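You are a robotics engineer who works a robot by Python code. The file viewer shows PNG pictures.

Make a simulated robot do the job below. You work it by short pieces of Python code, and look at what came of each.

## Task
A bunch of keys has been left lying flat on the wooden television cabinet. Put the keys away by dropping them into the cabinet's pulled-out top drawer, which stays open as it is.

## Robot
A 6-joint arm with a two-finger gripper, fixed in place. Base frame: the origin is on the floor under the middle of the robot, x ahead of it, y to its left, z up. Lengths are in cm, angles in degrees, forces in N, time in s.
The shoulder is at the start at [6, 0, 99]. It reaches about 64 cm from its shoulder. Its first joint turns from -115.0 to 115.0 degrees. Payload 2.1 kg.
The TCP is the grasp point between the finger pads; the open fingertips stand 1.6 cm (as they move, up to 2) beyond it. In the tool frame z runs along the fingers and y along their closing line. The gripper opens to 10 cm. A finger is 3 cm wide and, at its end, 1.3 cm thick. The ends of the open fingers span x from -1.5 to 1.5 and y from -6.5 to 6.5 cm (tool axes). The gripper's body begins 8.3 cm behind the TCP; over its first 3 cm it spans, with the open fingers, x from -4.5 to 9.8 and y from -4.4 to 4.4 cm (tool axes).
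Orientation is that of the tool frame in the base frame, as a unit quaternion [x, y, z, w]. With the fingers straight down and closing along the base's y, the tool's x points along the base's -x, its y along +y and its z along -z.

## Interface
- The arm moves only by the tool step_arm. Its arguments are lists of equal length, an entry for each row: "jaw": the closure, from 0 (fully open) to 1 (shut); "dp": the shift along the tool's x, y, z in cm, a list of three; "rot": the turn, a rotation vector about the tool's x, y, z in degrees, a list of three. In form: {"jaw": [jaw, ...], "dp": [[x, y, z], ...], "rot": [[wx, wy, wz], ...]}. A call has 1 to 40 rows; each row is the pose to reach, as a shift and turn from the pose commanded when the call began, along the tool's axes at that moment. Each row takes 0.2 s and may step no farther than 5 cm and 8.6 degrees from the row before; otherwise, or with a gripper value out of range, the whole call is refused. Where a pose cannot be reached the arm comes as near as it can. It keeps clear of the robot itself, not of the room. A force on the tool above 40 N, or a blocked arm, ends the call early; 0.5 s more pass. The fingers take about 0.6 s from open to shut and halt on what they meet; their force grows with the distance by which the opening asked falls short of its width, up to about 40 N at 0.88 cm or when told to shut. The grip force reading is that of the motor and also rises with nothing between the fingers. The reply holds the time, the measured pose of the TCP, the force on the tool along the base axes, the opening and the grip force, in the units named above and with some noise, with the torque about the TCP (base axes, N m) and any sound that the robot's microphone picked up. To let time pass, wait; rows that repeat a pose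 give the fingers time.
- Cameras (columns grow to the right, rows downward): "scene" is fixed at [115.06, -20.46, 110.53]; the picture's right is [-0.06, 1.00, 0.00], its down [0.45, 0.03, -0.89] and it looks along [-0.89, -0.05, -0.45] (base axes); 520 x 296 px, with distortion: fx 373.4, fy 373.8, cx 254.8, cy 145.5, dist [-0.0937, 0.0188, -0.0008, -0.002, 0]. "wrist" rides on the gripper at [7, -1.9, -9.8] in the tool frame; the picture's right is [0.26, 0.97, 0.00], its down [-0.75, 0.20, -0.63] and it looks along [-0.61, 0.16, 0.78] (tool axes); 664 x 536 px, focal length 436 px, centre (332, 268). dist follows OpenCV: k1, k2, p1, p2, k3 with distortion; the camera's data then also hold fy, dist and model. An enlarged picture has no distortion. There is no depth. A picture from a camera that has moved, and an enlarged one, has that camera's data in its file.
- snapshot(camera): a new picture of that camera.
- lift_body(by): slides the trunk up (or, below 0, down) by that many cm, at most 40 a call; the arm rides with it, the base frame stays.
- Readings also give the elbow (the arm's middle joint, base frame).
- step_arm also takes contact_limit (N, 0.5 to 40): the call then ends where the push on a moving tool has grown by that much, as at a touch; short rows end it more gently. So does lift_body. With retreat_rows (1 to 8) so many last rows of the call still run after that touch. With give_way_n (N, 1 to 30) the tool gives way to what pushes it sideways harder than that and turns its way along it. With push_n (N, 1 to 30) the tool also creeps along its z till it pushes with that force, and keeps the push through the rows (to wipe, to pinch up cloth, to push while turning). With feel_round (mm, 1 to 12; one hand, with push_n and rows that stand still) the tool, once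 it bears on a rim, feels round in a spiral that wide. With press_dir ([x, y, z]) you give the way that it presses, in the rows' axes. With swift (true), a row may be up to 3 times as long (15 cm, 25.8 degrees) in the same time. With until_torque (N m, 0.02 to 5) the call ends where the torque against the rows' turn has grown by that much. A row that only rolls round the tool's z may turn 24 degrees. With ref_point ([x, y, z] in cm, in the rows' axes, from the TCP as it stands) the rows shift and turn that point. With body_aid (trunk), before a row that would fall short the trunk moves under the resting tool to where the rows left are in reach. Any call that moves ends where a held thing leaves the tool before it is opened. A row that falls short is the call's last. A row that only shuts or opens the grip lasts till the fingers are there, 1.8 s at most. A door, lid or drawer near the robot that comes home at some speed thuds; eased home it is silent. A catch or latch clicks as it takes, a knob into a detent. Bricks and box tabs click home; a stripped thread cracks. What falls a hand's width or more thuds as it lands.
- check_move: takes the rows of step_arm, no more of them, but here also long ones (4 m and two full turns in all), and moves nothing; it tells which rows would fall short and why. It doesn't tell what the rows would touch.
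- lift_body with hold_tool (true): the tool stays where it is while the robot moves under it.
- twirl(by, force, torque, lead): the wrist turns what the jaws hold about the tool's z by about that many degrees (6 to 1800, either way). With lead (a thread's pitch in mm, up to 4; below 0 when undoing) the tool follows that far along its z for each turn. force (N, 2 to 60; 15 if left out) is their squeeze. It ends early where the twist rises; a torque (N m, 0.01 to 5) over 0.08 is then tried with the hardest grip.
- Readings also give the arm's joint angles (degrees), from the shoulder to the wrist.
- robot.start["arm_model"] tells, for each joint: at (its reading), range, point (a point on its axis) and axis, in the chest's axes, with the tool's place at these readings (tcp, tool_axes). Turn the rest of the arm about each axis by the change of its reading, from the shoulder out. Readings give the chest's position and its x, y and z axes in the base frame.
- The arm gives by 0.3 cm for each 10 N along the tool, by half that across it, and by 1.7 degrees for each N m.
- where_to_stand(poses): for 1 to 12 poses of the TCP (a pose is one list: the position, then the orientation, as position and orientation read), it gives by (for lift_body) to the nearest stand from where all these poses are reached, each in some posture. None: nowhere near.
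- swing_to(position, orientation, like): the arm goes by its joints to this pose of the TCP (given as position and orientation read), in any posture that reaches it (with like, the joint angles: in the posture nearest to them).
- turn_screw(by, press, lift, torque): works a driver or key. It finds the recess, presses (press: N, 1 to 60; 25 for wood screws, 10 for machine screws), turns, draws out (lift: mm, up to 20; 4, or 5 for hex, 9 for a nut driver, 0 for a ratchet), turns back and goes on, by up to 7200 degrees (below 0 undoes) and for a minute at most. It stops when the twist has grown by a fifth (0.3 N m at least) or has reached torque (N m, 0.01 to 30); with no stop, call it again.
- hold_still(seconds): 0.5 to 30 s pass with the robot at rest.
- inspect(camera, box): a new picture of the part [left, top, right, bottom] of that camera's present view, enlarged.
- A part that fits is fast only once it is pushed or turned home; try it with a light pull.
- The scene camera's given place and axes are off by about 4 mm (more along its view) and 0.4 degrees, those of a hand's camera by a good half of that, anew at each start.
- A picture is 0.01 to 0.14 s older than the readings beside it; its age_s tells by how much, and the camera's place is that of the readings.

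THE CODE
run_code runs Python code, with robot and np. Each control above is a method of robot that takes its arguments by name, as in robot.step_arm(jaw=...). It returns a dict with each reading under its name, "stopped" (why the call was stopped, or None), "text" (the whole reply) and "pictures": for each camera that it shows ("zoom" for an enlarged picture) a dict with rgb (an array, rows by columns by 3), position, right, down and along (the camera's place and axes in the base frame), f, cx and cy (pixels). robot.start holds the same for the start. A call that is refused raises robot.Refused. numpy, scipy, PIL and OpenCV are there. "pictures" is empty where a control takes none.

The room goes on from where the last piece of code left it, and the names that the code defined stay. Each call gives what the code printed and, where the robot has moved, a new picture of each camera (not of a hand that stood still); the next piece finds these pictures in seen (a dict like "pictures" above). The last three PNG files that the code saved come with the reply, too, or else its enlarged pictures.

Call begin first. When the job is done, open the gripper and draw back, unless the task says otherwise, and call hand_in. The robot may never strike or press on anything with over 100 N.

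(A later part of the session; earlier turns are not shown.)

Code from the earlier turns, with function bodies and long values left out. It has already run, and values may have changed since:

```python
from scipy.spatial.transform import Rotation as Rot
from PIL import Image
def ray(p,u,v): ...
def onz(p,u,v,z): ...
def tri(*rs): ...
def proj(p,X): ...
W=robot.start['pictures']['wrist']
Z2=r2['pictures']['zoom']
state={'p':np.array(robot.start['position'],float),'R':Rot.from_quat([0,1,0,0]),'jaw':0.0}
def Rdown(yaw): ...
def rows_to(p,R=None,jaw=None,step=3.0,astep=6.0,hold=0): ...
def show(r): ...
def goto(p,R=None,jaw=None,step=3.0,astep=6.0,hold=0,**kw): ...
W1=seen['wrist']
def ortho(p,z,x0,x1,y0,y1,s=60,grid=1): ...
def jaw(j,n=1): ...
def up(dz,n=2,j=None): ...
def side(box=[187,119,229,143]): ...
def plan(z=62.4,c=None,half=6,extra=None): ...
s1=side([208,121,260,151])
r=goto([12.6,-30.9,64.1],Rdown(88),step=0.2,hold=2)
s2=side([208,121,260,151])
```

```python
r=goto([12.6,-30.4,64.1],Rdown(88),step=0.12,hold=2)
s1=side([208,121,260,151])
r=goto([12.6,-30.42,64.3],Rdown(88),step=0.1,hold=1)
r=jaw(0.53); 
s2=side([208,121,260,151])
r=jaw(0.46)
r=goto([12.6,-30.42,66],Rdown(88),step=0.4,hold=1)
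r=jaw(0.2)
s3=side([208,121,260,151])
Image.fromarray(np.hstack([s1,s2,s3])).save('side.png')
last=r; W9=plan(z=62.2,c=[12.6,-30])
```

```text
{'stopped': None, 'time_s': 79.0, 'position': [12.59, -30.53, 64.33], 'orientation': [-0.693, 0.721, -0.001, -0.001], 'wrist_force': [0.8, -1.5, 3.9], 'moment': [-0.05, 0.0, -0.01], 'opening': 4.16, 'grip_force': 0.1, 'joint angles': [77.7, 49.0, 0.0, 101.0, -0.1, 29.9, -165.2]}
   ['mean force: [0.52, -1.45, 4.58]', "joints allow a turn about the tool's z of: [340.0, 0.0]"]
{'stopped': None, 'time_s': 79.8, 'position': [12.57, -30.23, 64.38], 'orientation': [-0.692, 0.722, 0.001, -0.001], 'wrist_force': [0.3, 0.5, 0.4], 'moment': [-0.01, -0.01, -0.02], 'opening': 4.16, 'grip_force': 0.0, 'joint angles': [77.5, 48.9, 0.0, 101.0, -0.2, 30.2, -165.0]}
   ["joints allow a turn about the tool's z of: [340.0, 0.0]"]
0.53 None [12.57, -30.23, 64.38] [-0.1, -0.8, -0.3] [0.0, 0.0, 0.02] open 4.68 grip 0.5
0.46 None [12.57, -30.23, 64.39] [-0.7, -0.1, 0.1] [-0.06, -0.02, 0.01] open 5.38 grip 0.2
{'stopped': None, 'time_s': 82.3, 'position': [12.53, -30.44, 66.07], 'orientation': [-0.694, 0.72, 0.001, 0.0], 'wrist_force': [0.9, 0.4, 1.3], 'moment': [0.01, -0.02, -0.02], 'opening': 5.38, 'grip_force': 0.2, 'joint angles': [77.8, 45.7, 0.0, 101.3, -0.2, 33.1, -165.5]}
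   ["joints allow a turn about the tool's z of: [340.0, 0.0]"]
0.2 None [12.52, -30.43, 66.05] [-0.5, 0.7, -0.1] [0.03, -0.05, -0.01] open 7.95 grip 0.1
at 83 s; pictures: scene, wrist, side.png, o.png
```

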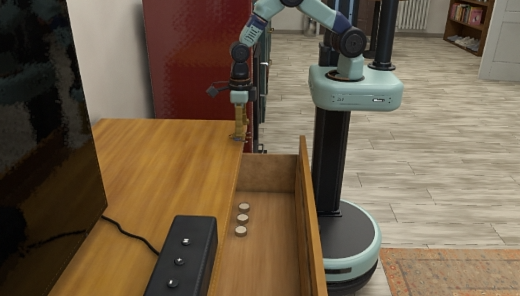

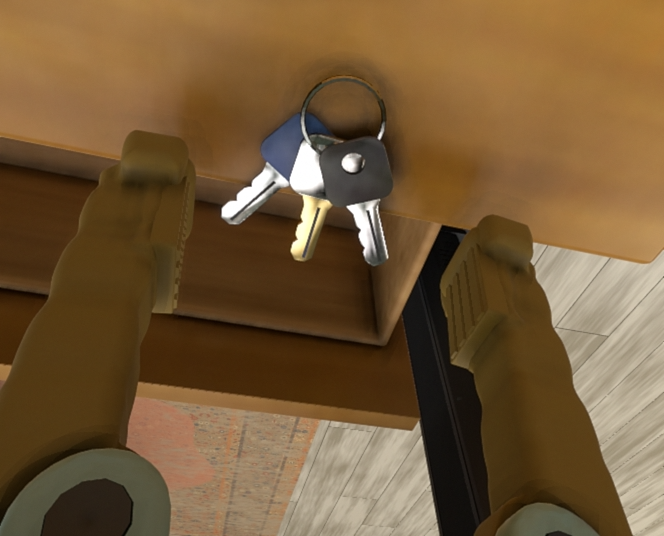

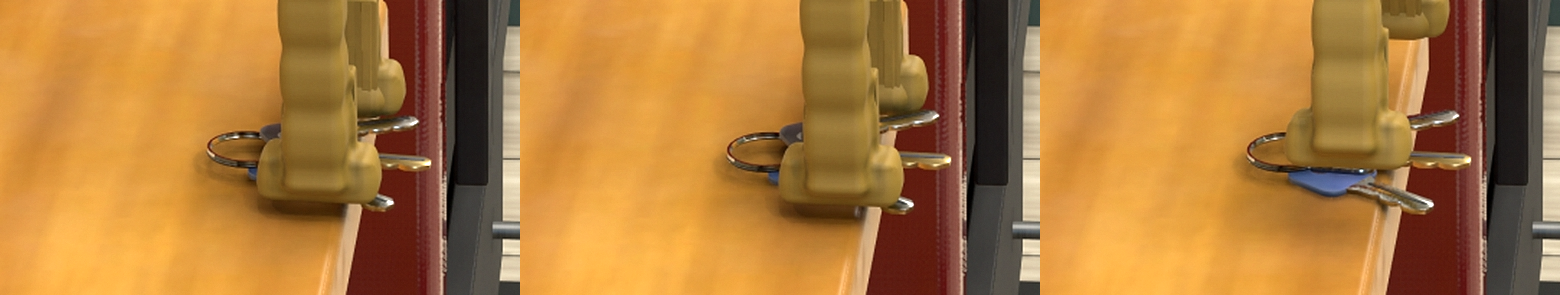

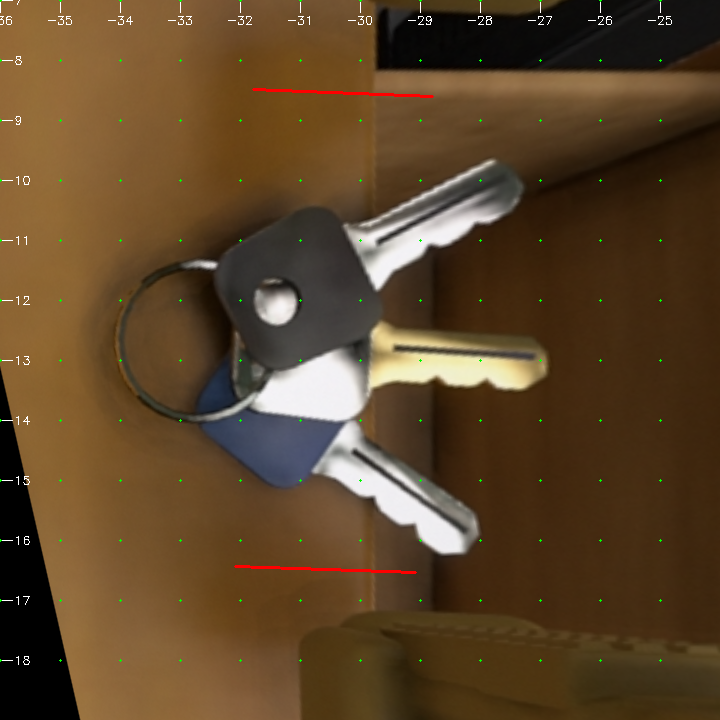

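```python
r=goto([13.03,-27.5,66],Rdown(89.5),step=0.8,hold=1)
r=goto([13.03,-27.5,62.8],Rdown(89.5),step=0.25,hold=2,contact_limit=3)
s1=side([214,121,266,151])
if r['stopped'] is None:
    r=goto([13.03,-28.7,62.8],Rdown(89.5),step=0.06,contact_limit=2.5)
s2=side([214,121,266,151])
Image.fromarray(np.hstack([s1,s2])).save('side.png')
last=r; W10=plan(z=62.3,c=[13,-29])
```

```text
{'stopped': None, 'time_s': 84.3, 'position': [13.13, -27.57, 66.06], 'orientation': [-0.704, 0.71, -0.001, -0.003], 'wrist_force': [0.1, -0.3, 0.5], 'moment': [-0.02, 0.02, -0.01], 'opening': 7.98, 'grip_force': 0.0, 'joint angles': [75.4, 41.0, 0.0, 112.2, -0.5, 26.6, -164.4]}
   ["joints allow a turn about the tool's z of: [330.0, 0.0]"]
{'stopped': None, 'time_s': 87.5, 'position': [13.07, -27.52, 62.87], 'orientation': [-0.704, 0.711, -0.001, -0.002], 'wrist_force': [0.7, -0.4, -0.3], 'moment': [0.02, 0.0, 0.0], 'opening': 7.98, 'grip_force': 0.1, 'joint angles': [75.4, 48.0, 0.0, 110.8, -0.5, 21.0, -164.3]}
   ['mean force: [0.38, 0.21, -0.29]', "joints allow a turn about the tool's z of: [340.0, -10.0]"]
{'stopped': "stopped in row 17: the force on the tool changed by as much as was asked; the commanded pose now lies on the row's line, as far along as the tool got", 'time_s': 91.4, 'position': [13.13, -28.34, 62.82], 'orientation': [-0.704, 0.71, -0.001, -0.002], 'wrist_force': [0.4, 1.2, -0.9], 'moment': [-0.02, 0.0, -0.01], 'opening': 7.98, 'grip_force': 0.1, 'joint angles': [75.9, 49.1, 0.0, 108.0, -0.5, 22.7, -164.9]}
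   ["joints allow a turn about the tool's z of: [340.0, 0.0]", "stopped in row 17: the force on the tool changed by as much as was asked; the commanded pose now lies on the row's line, as far along as the tool got"]
at 91 s; pictures: scene, wrist, side.png, o.png
```

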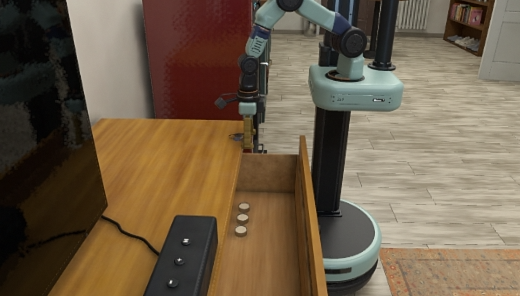

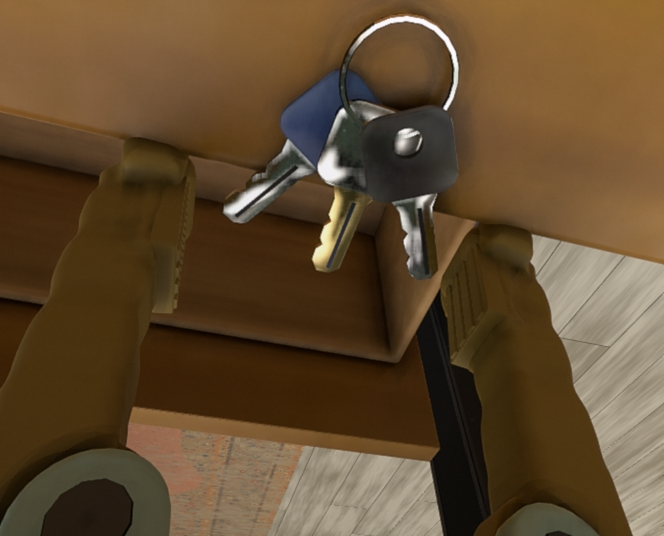

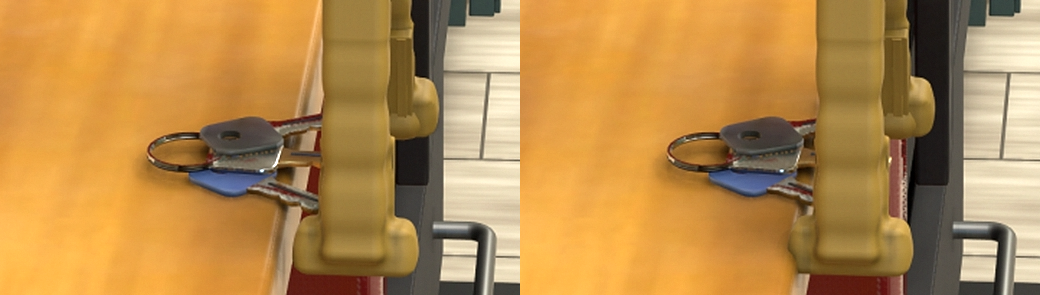

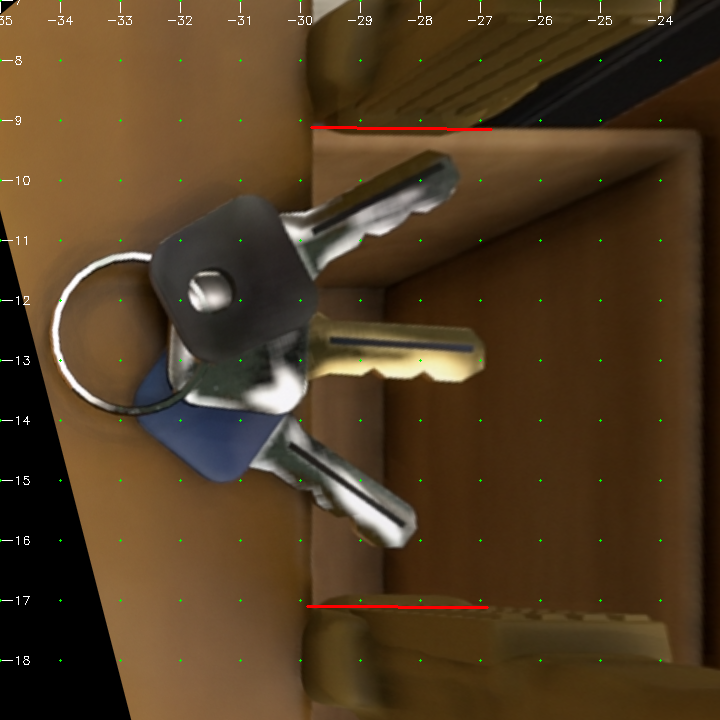

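```python
r=goto([12.88,-28.2,62.8],Rdown(89.5),step=0.15,hold=2)
ims=[]
for j in (0.30,0.34,0.38,0.42):
    r=jaw(j)
    ims.append(robot.snapshot(camera='wrist')['pictures']['wrist']['rgb'][0:380,100:560])
    if r['grip_force']>15 or abs(r['wrist_force'][2])>6: break
Image.fromarray(np.hstack(ims)).save('seq.png')
Image.fromarray(side([214,121,266,151])).save('side.png')
```

```text
{'stopped': None, 'time_s': 92.3, 'position': [12.85, -28.24, 62.94], 'orientation': [-0.704, 0.71, 0.003, 0.001], 'wrist_force': [-0.1, 0.4, -0.3], 'moment': [0.01, 0.0, -0.01], 'opening': 7.98, 'grip_force': 0.1, 'joint angles': [76.4, 49.1, 0.0, 107.9, -0.2, 23.3, -165.6]}
   ['mean force: [0.05, -0.08, 0.31]', "joints allow a turn about the tool's z of: [340.0, 0.0]"]
0.3 None [12.84, -28.24, 62.93] [-0.4, -0.6, 0.0] [0.01, -0.04, 0.01] open 6.98 grip 0.1
0.34 None [12.84, -28.24, 62.93] [-0.2, -0.5, 0.2] [-0.03, -0.03, 0.02] open 6.62 grip 0.0
0.38 None [12.84, -28.24, 62.93] [-0.7, 1.3, 0.4] [0.03, 0.04, -0.03] open 6.19 grip 0.1
0.42 None [12.84, -28.24, 62.93] [0.2, 0.7, -0.7] [-0.02, 0.05, -0.01] open 6.14 grip 10.8
at 95 s; pictures: scene, wrist, seq.png, side.png
```

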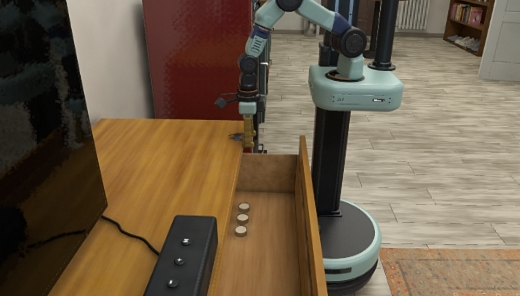

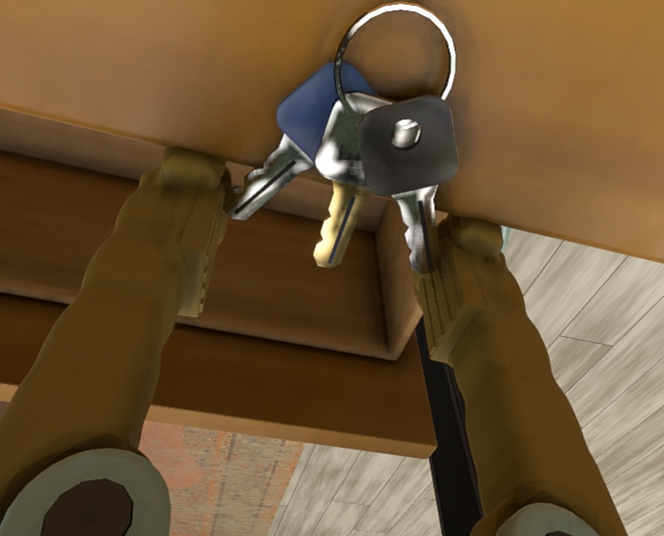

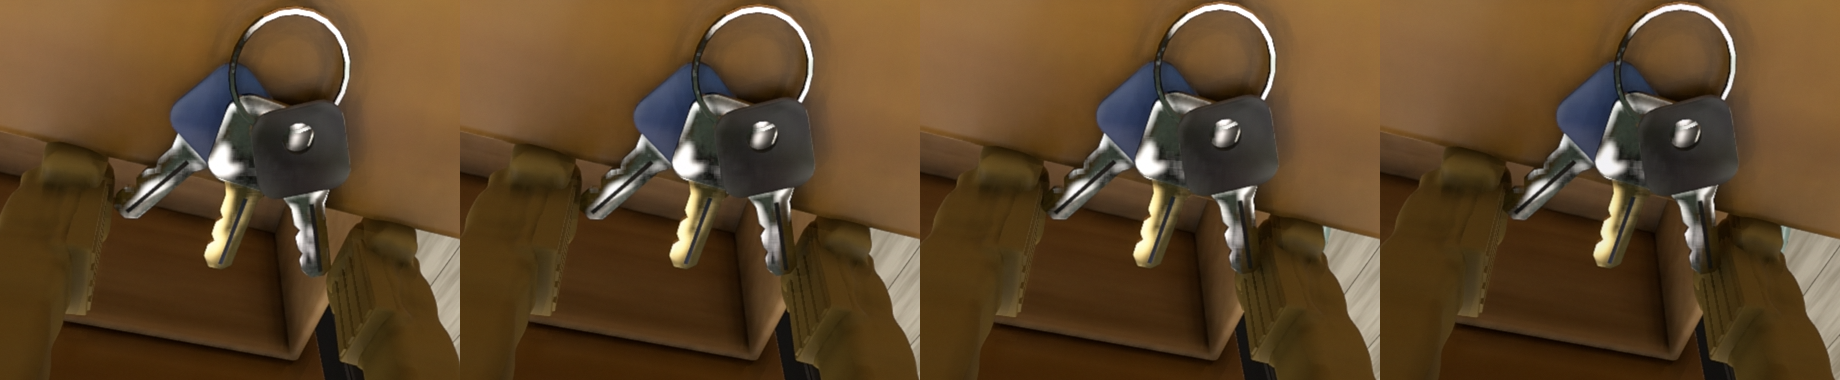

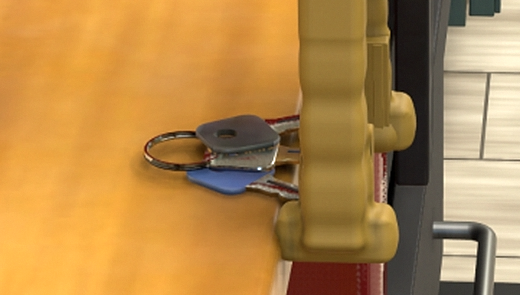

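```python
r=jaw(0.455)
r=goto([12.88,-28.1,64.4],Rdown(89.5),step=0.25,hold=3)
Image.fromarray(side([214,118,266,148])).save('side.png')
```

```text
0.455 None [12.84, -28.24, 62.93] [0.0, 0.4, 0.7] [-0.01, -0.01, 0.05] open 6.14 grip 22.0
{'stopped': None, 'time_s': 97.5, 'position': [12.77, -28.07, 64.37], 'orientation': [-0.704, 0.71, 0.001, 0.004], 'wrist_force': [-1.2, -0.1, -0.2], 'moment': [-0.02, -0.01, -0.01], 'opening': 6.14, 'grip_force': 22.7, 'joint angles': [76.7, 45.4, 0.0, 109.3, 0.9, 25.5, -167.1]}
   ['mean force: [0.45, -0.33, -0.46]', "joints allow a turn about the tool's z of: [340.0, 0.0]"]
at 98 s; pictures: scene, wrist, side.png
```

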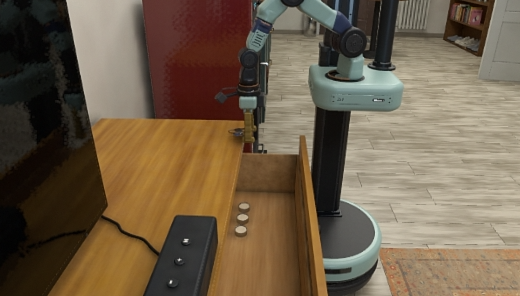

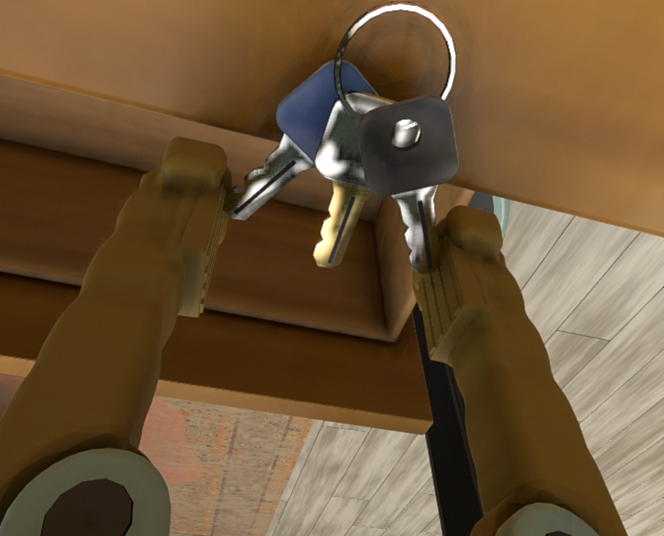

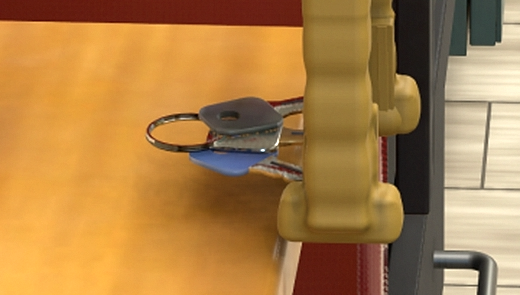

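```python
Wn=seen['wrist']
zz=robot.inspect(camera='scene', box=[225,125,345,245]); ZD=zz['pictures']['zoom']
print('floor corner near end',tri(ray(Z2,326,139),ray(W10,376,235)))
print('top inner corner near end',tri(ray(Z2,329,84),ray(W10,391,361)))
print('front panel top near end',tri(ray(Z2,333,53),ray(W10,437,447)),tri(ray(Z2,340,53),ray(W10,432,461)))
print('far floor corner',tri(ray(W,356,278),ray(W1,388,380)))
print('far front top corner',tri(ray(W,372,390),ray(W1,402,512)))
for uv in [(246,192),(248,175),(250,157)]: print('tealight',onz(Z2,*uv,38.6).round(1))
print('front inner top line',[onz(W,*uv,59).round(1) for uv in [(560,0),(363,387)]])
print('chest',[onz(seen['scene'],*uv,z).round(1) for uv,z in [((360,110),71),((312,100),71)]])
```

```text
floor corner near end (array([  4.293013  , -12.48043878,  36.64727182]), [np.float64(0.1094907453949306), np.float64(0.10949074539493034)])
top inner corner near end (array([  4.54941849, -12.37353957,  52.02173056]), [np.float64(0.4886860117160149), np.float64(0.4886860117160163)])
front panel top near end (array([  1.97012607, -11.86885931,  58.28558376]), [np.float64(0.20385223617847376), np.float64(0.20385223617848086)]) (array([  1.6716632 , -10.2680596 ,  58.26978223]), [np.float64(0.28006110376353), np.float64(0.2800611037635245)])
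far floor corner (array([ 66.53035692, -13.03965723,  37.25730798]), [np.float64(0.09385372031441441), np.float64(0.09385372031442919)])
far front top corner (array([ 71.2817978 , -10.61975594,  57.51433728]), [np.float64(0.6959787148120945), np.float64(0.6959787148120932)])
tealight [ 27.2 -29.6  38.6]
tealight [ 21.7 -29.6  38.6]
tealight [ 15.4 -29.8  38.6]
front inner top line [array([ 18.9, -12.4,  59. ]), array([ 68.5, -12.3,  59. ])]
chest [array([10.7,  4.9, 71. ]), array([ 2.9, -8.7, 71. ])]
at 98 s; pictures: 161_zoom.png
```

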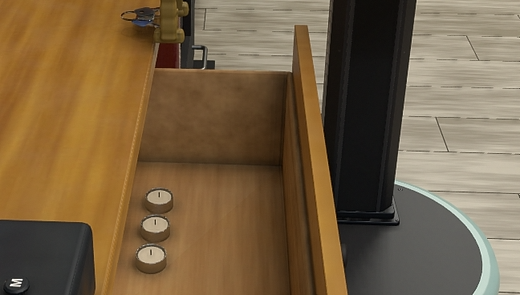

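```python
r=goto([13.5,-27.5,67],Rdown(88),step=0.6)
print(robot.check_move(**rows_to([34,-21.2,67],Rdown(0),step=1.2,astep=4))['text'])
r=goto([34,-21.2,67],Rdown(0),step=1.2,astep=4,hold=2)
print(robot.check_move(**rows_to([34,-21.2,41],Rdown(0),step=2))['text'])
```

```text
{'stopped': None, 'time_s': 98.9, 'position': [13.34, -27.49, 67.01], 'orientation': [-0.695, 0.719, 0.0, 0.003], 'wrist_force': [0.4, 0.0, -0.3], 'moment': [0.01, -0.01, 0.03], 'opening': 6.14, 'grip_force': 22.7, 'joint angles': [75.1, 39.2, 0.0, 112.0, 0.7, 29.0, -163.8]}
   ["joints allow a turn about the tool's z of: [330.0, -10.0]"]
every row is in reach
{'stopped': None, 'time_s': 103.8, 'position': [33.94, -21.24, 67.22], 'orientation': [-0.001, 1.0, 0.003, 0.001], 'wrist_force': [-0.6, 0.3, -0.4], 'moment': [0.02, -0.04, 0.03], 'opening': 6.14, 'grip_force': 22.9, 'joint angles': [37.4, 51.2, 0.0, 84.6, 0.3, 44.3, -37.8]}
   ['mean force: [-0.1, 0.1, -0.14]', "joints allow a turn about the tool's z of: [210.0, -130.0]"]
would fall short: row 12, 13 (row 12: the arm is stretched; short by 1.1 cm and 0.0 degrees; the last pose is in reach with the trunk moved by -10.0 cm; with body_aid the robot looks for a place from which the rows are in reach)
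at 104 s; pictures: scene, wrist
```

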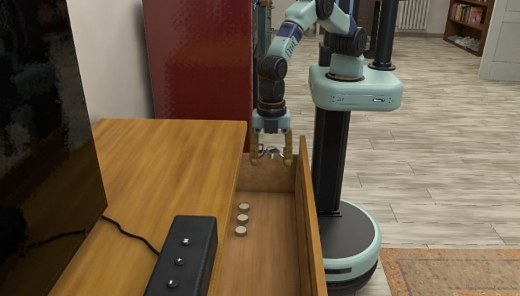

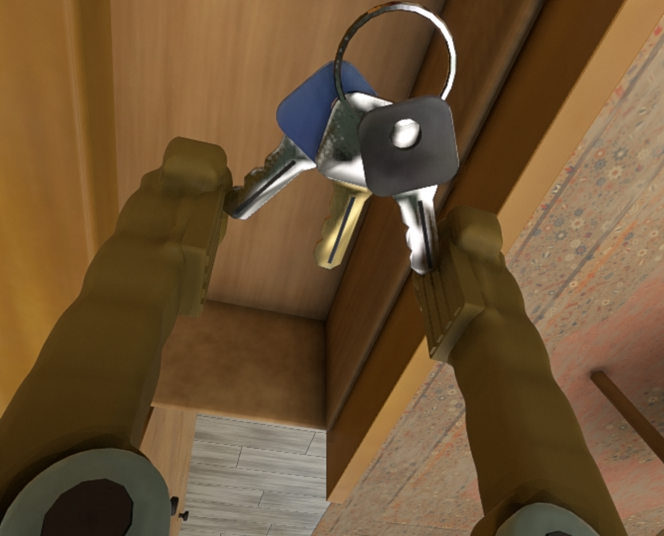

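```python
r=robot.lift_body(by=-5,hold_tool=True); show(r)
print(robot.check_move(**rows_to([34,-21.2,40.5],Rdown(0),step=2))['text'])
r=goto([34,-21.2,51],Rdown(0),step=1.0,hold=2,contact_limit=5)
print(r['elbow'])
z=robot.inspect(camera='scene', box=[200,50,420,250])
```

```text
{'stopped': None, 'time_s': 105.2, 'position': [33.95, -21.25, 67.22], 'orientation': [0.002, 1.0, 0.003, 0.001], 'wrist_force': [-0.5, -0.1, -0.3], 'moment': [0.01, -0.08, 0.03], 'opening': 6.14, 'grip_force': 22.4, 'joint angles': [37.4, 43.7, 0.0, 83.7, 0.3, 52.6, -37.5]}
every row is in reach
{'stopped': None, 'time_s': 112.2, 'position': [33.92, -21.1, 51.17], 'orientation': [0.001, 1.0, 0.002, 0.001], 'wrist_force': [0.6, 0.2, 0.3], 'moment': [0.03, -0.01, -0.01], 'opening': 6.14, 'grip_force': 22.3, 'joint angles': [37.4, 73.5, 0.0, 74.7, 0.5, 31.9, -37.6]}
   ['mean force: [0.34, -0.21, -0.4]', "joints allow a turn about the tool's z of: [210.0, -130.0]"]
[23.21, -13.15, 88.69]
at 112 s; pictures: scene, wrist, 170_zoom.png
```

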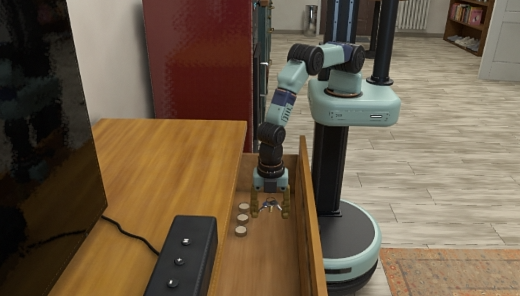

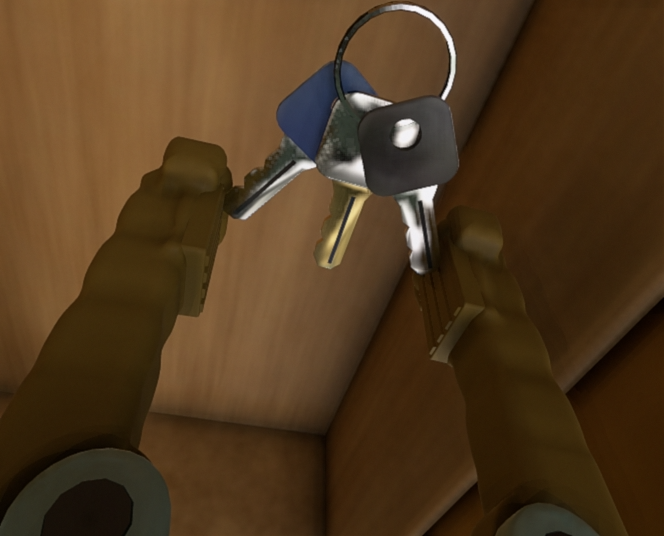

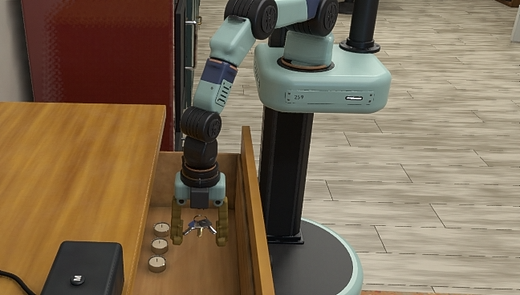

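```python
r=goto([34,-21.2,40.3],Rdown(0),step=0.6,hold=2,contact_limit=4)
print(r['elbow'])
z=robot.inspect(camera='scene', box=[215,140,335,270])
```

```text
{'stopped': None, 'time_s': 117.2, 'position': [34.01, -21.17, 40.54], 'orientation': [0.002, 1.0, 0.002, 0.001], 'wrist_force': [1.3, 0.1, 0.0], 'moment': [-0.02, -0.05, -0.02], 'opening': 6.14, 'grip_force': 22.8, 'joint angles': [37.2, 106.7, 0.0, 34.2, 0.4, 39.1, -37.3]}
   ['mean force: [-0.02, -0.08, -0.45]', "joints allow a turn about the tool's z of: [210.0, -130.0]"]
[21.89, -12.2, 76.08]
at 117 s; pictures: scene, wrist, 173_zoom.png
```

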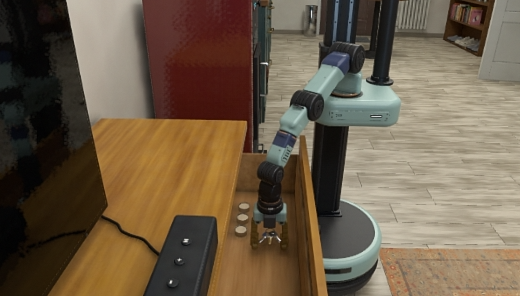

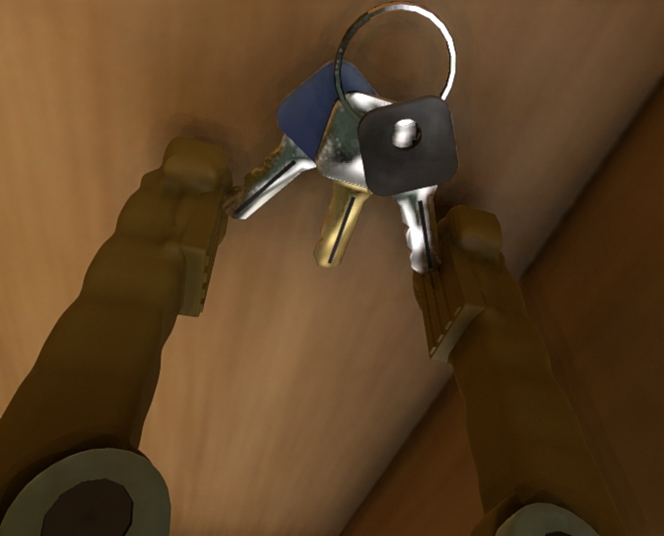

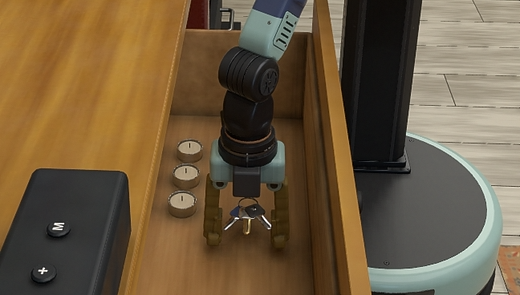

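```python
r=jaw(0.2,n=3); print(r['text'])
z=robot.inspect(camera='scene', box=[225,190,315,270])
```

```text
0.2 None [33.84, -21.09, 40.38] [-0.9, -0.4, 0.1] [0.01, -0.01, -0.01] open 8.04 grip 0.1
time_s: 118.3
position: [33.84, -21.09, 40.38]
orientation: [0.001, 1.0, 0.002, 0.001]
wrist_force: [-0.9, -0.4, 0.1]
mean force: [-0.04, 0.12, -0.45]
moment: [0.01, -0.01, -0.01]
opening: 8.04
grip_force: 0.1
joint angles: [37.2, 106.5, 0.0, 34.7, 0.4, 38.7, -37.3]
elbow: [21.91, -12.14, 76.19]
joints allow a turn about the tool's z of: [210.0, -130.0]
trunk travel left (down, up): [-48.7, 50.3]
chest position: [0.02, 0.2, 85.35]
chest axes: [[1.0, 0.0, 0.0], [0.0, 1.0, 0.0], [0.0, 0.0, 1.0]]
at 118 s; pictures: scene, wrist, 176_zoom.png
```

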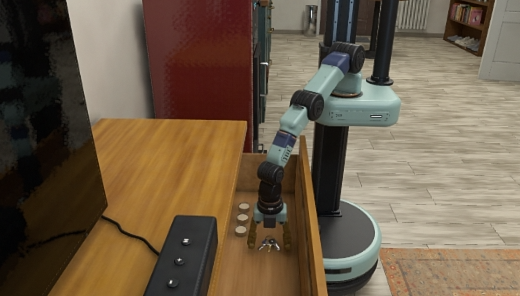

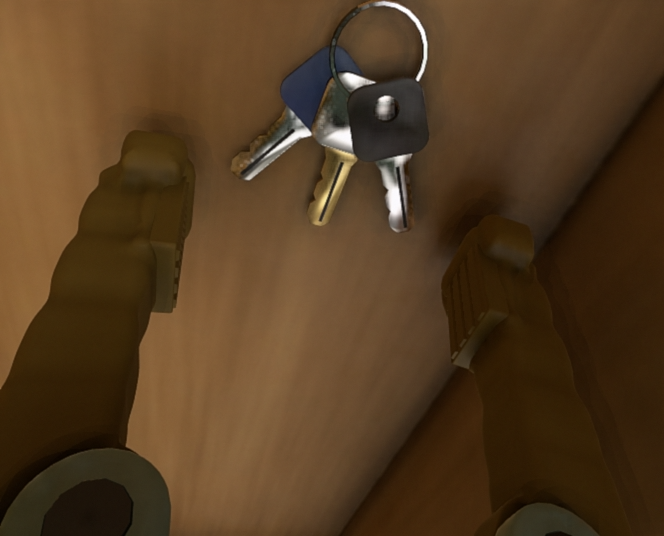

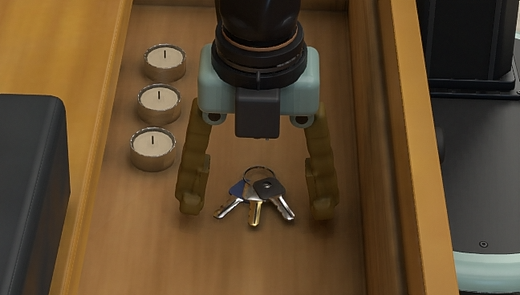

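```python
r=goto([34,-21.2,56],Rdown(0),step=1.0,contact_limit=6)
if r['stopped'] is None:
    r=goto([34,-21.2,70],Rdown(0),step=2.0)
    r=robot.lift_body(by=14); show(r)
    state['p']=np.array(r['position']); state['R']=Rot.from_quat(r['orientation'])
    r=goto([26,-24,87],Rdown(0),jaw=0.0,step=2.0,hold=2)
h=robot.hold_still(seconds=2); show(h)
E=robot.inspect(camera='scene', box=[160,100,340,296])['pictures']['zoom']
Image.fromarray(np.hstack([Z2['rgb'],E['rgb'],np.clip(np.abs(Z2['rgb'].astype(int)-E['rgb'])*3,0,255).astype('u1')])).save('cmp.png')
F=robot.inspect(camera='scene', box=[225,190,315,270])['pictures']['zoom']
Image.fromarray(F['rgb']).save('fin.png')
```

```text
{'stopped': None, 'time_s': 125.0, 'position': [33.83, -21.16, 56.23], 'orientation': [0.001, 1.0, 0.002, 0.002], 'wrist_force': [-0.2, -0.3, 0.2], 'moment': [0.0, 0.01, 0.0], 'opening': 8.04, 'grip_force': 0.0, 'joint angles': [37.2, 62.5, 0.0, 81.5, 0.4, 35.9, -37.4]}
   ["joints allow a turn about the tool's z of: [210.0, -130.0]"]
{'stopped': None, 'time_s': 126.9, 'position': [33.93, -21.07, 70.08], 'orientation': [0.001, 1.0, 0.002, 0.002], 'wrist_force': [-0.3, -0.5, 0.5], 'moment': [0.03, 0.0, 0.01], 'opening': 8.04, 'grip_force': 0.1, 'joint angles': [37.3, 39.7, 0.0, 82.2, 0.3, 58.1, -37.3]}
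   ["joints allow a turn about the tool's z of: [210.0, -130.0]"]
{'stopped': None, 'time_s': 129.2, 'position': [33.79, -21.18, 84.07], 'orientation': [0.001, 1.0, 0.002, 0.001], 'wrist_force': [-0.6, -0.4, 0.3], 'moment': [0.03, 0.0, 0.01], 'opening': 8.04, 'grip_force': 0.1, 'joint angles': [37.2, 39.9, 0.0, 81.8, 0.3, 58.4, -37.3]}
{'stopped': None, 'time_s': 130.7, 'position': [26.17, -23.93, 87.0], 'orientation': [0.001, 1.0, 0.002, 0.001], 'wrist_force': [-0.3, -0.6, 0.2], 'moment': [0.0, 0.01, -0.01], 'opening': 9.99, 'grip_force': 0.1, 'joint angles': [50.2, 27.3, 0.0, 95.2, 0.3, 57.7, -50.3]}
   ['mean force: [-0.64, 0.25, -0.16]', "joints allow a turn about the tool's z of: [220.0, -120.0]"]
{'stopped': None, 'time_s': 132.7, 'position': [26.18, -23.93, 87.0], 'orientation': [0.001, 1.0, 0.002, 0.001], 'wrist_force': [0.4, 0.3, -0.1], 'moment': [-0.01, -0.01, 0.01], 'opening': 9.99, 'grip_force': 0.0, 'joint angles': [50.2, 27.3, 0.0, 95.1, 0.3, 57.7, -50.2]}
   ['mean force: [-0.26, -0.05, 0.1]']
at 133 s; pictures: scene, wrist, cmp.png, fin.png
```

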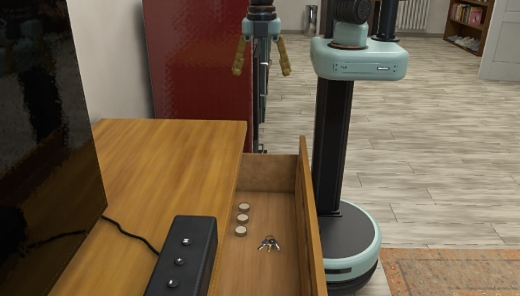

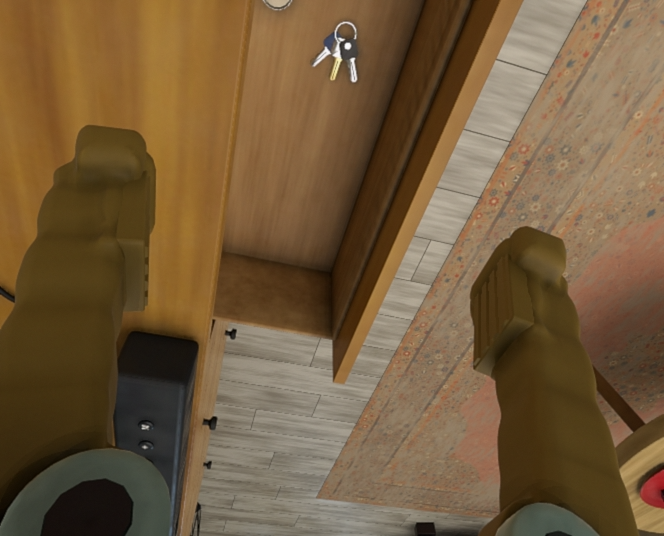

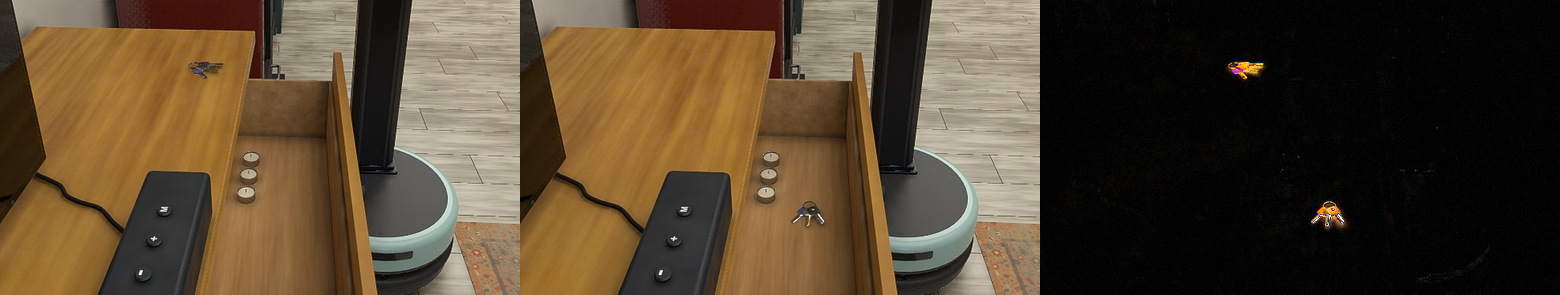

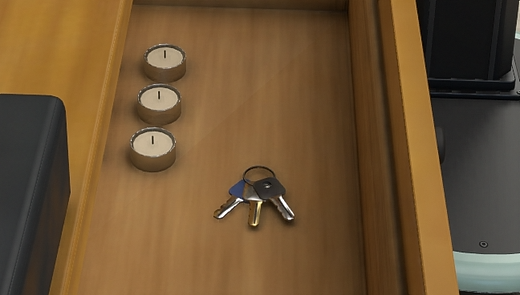

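Request:
hand_in()

```text
Handed in.
```

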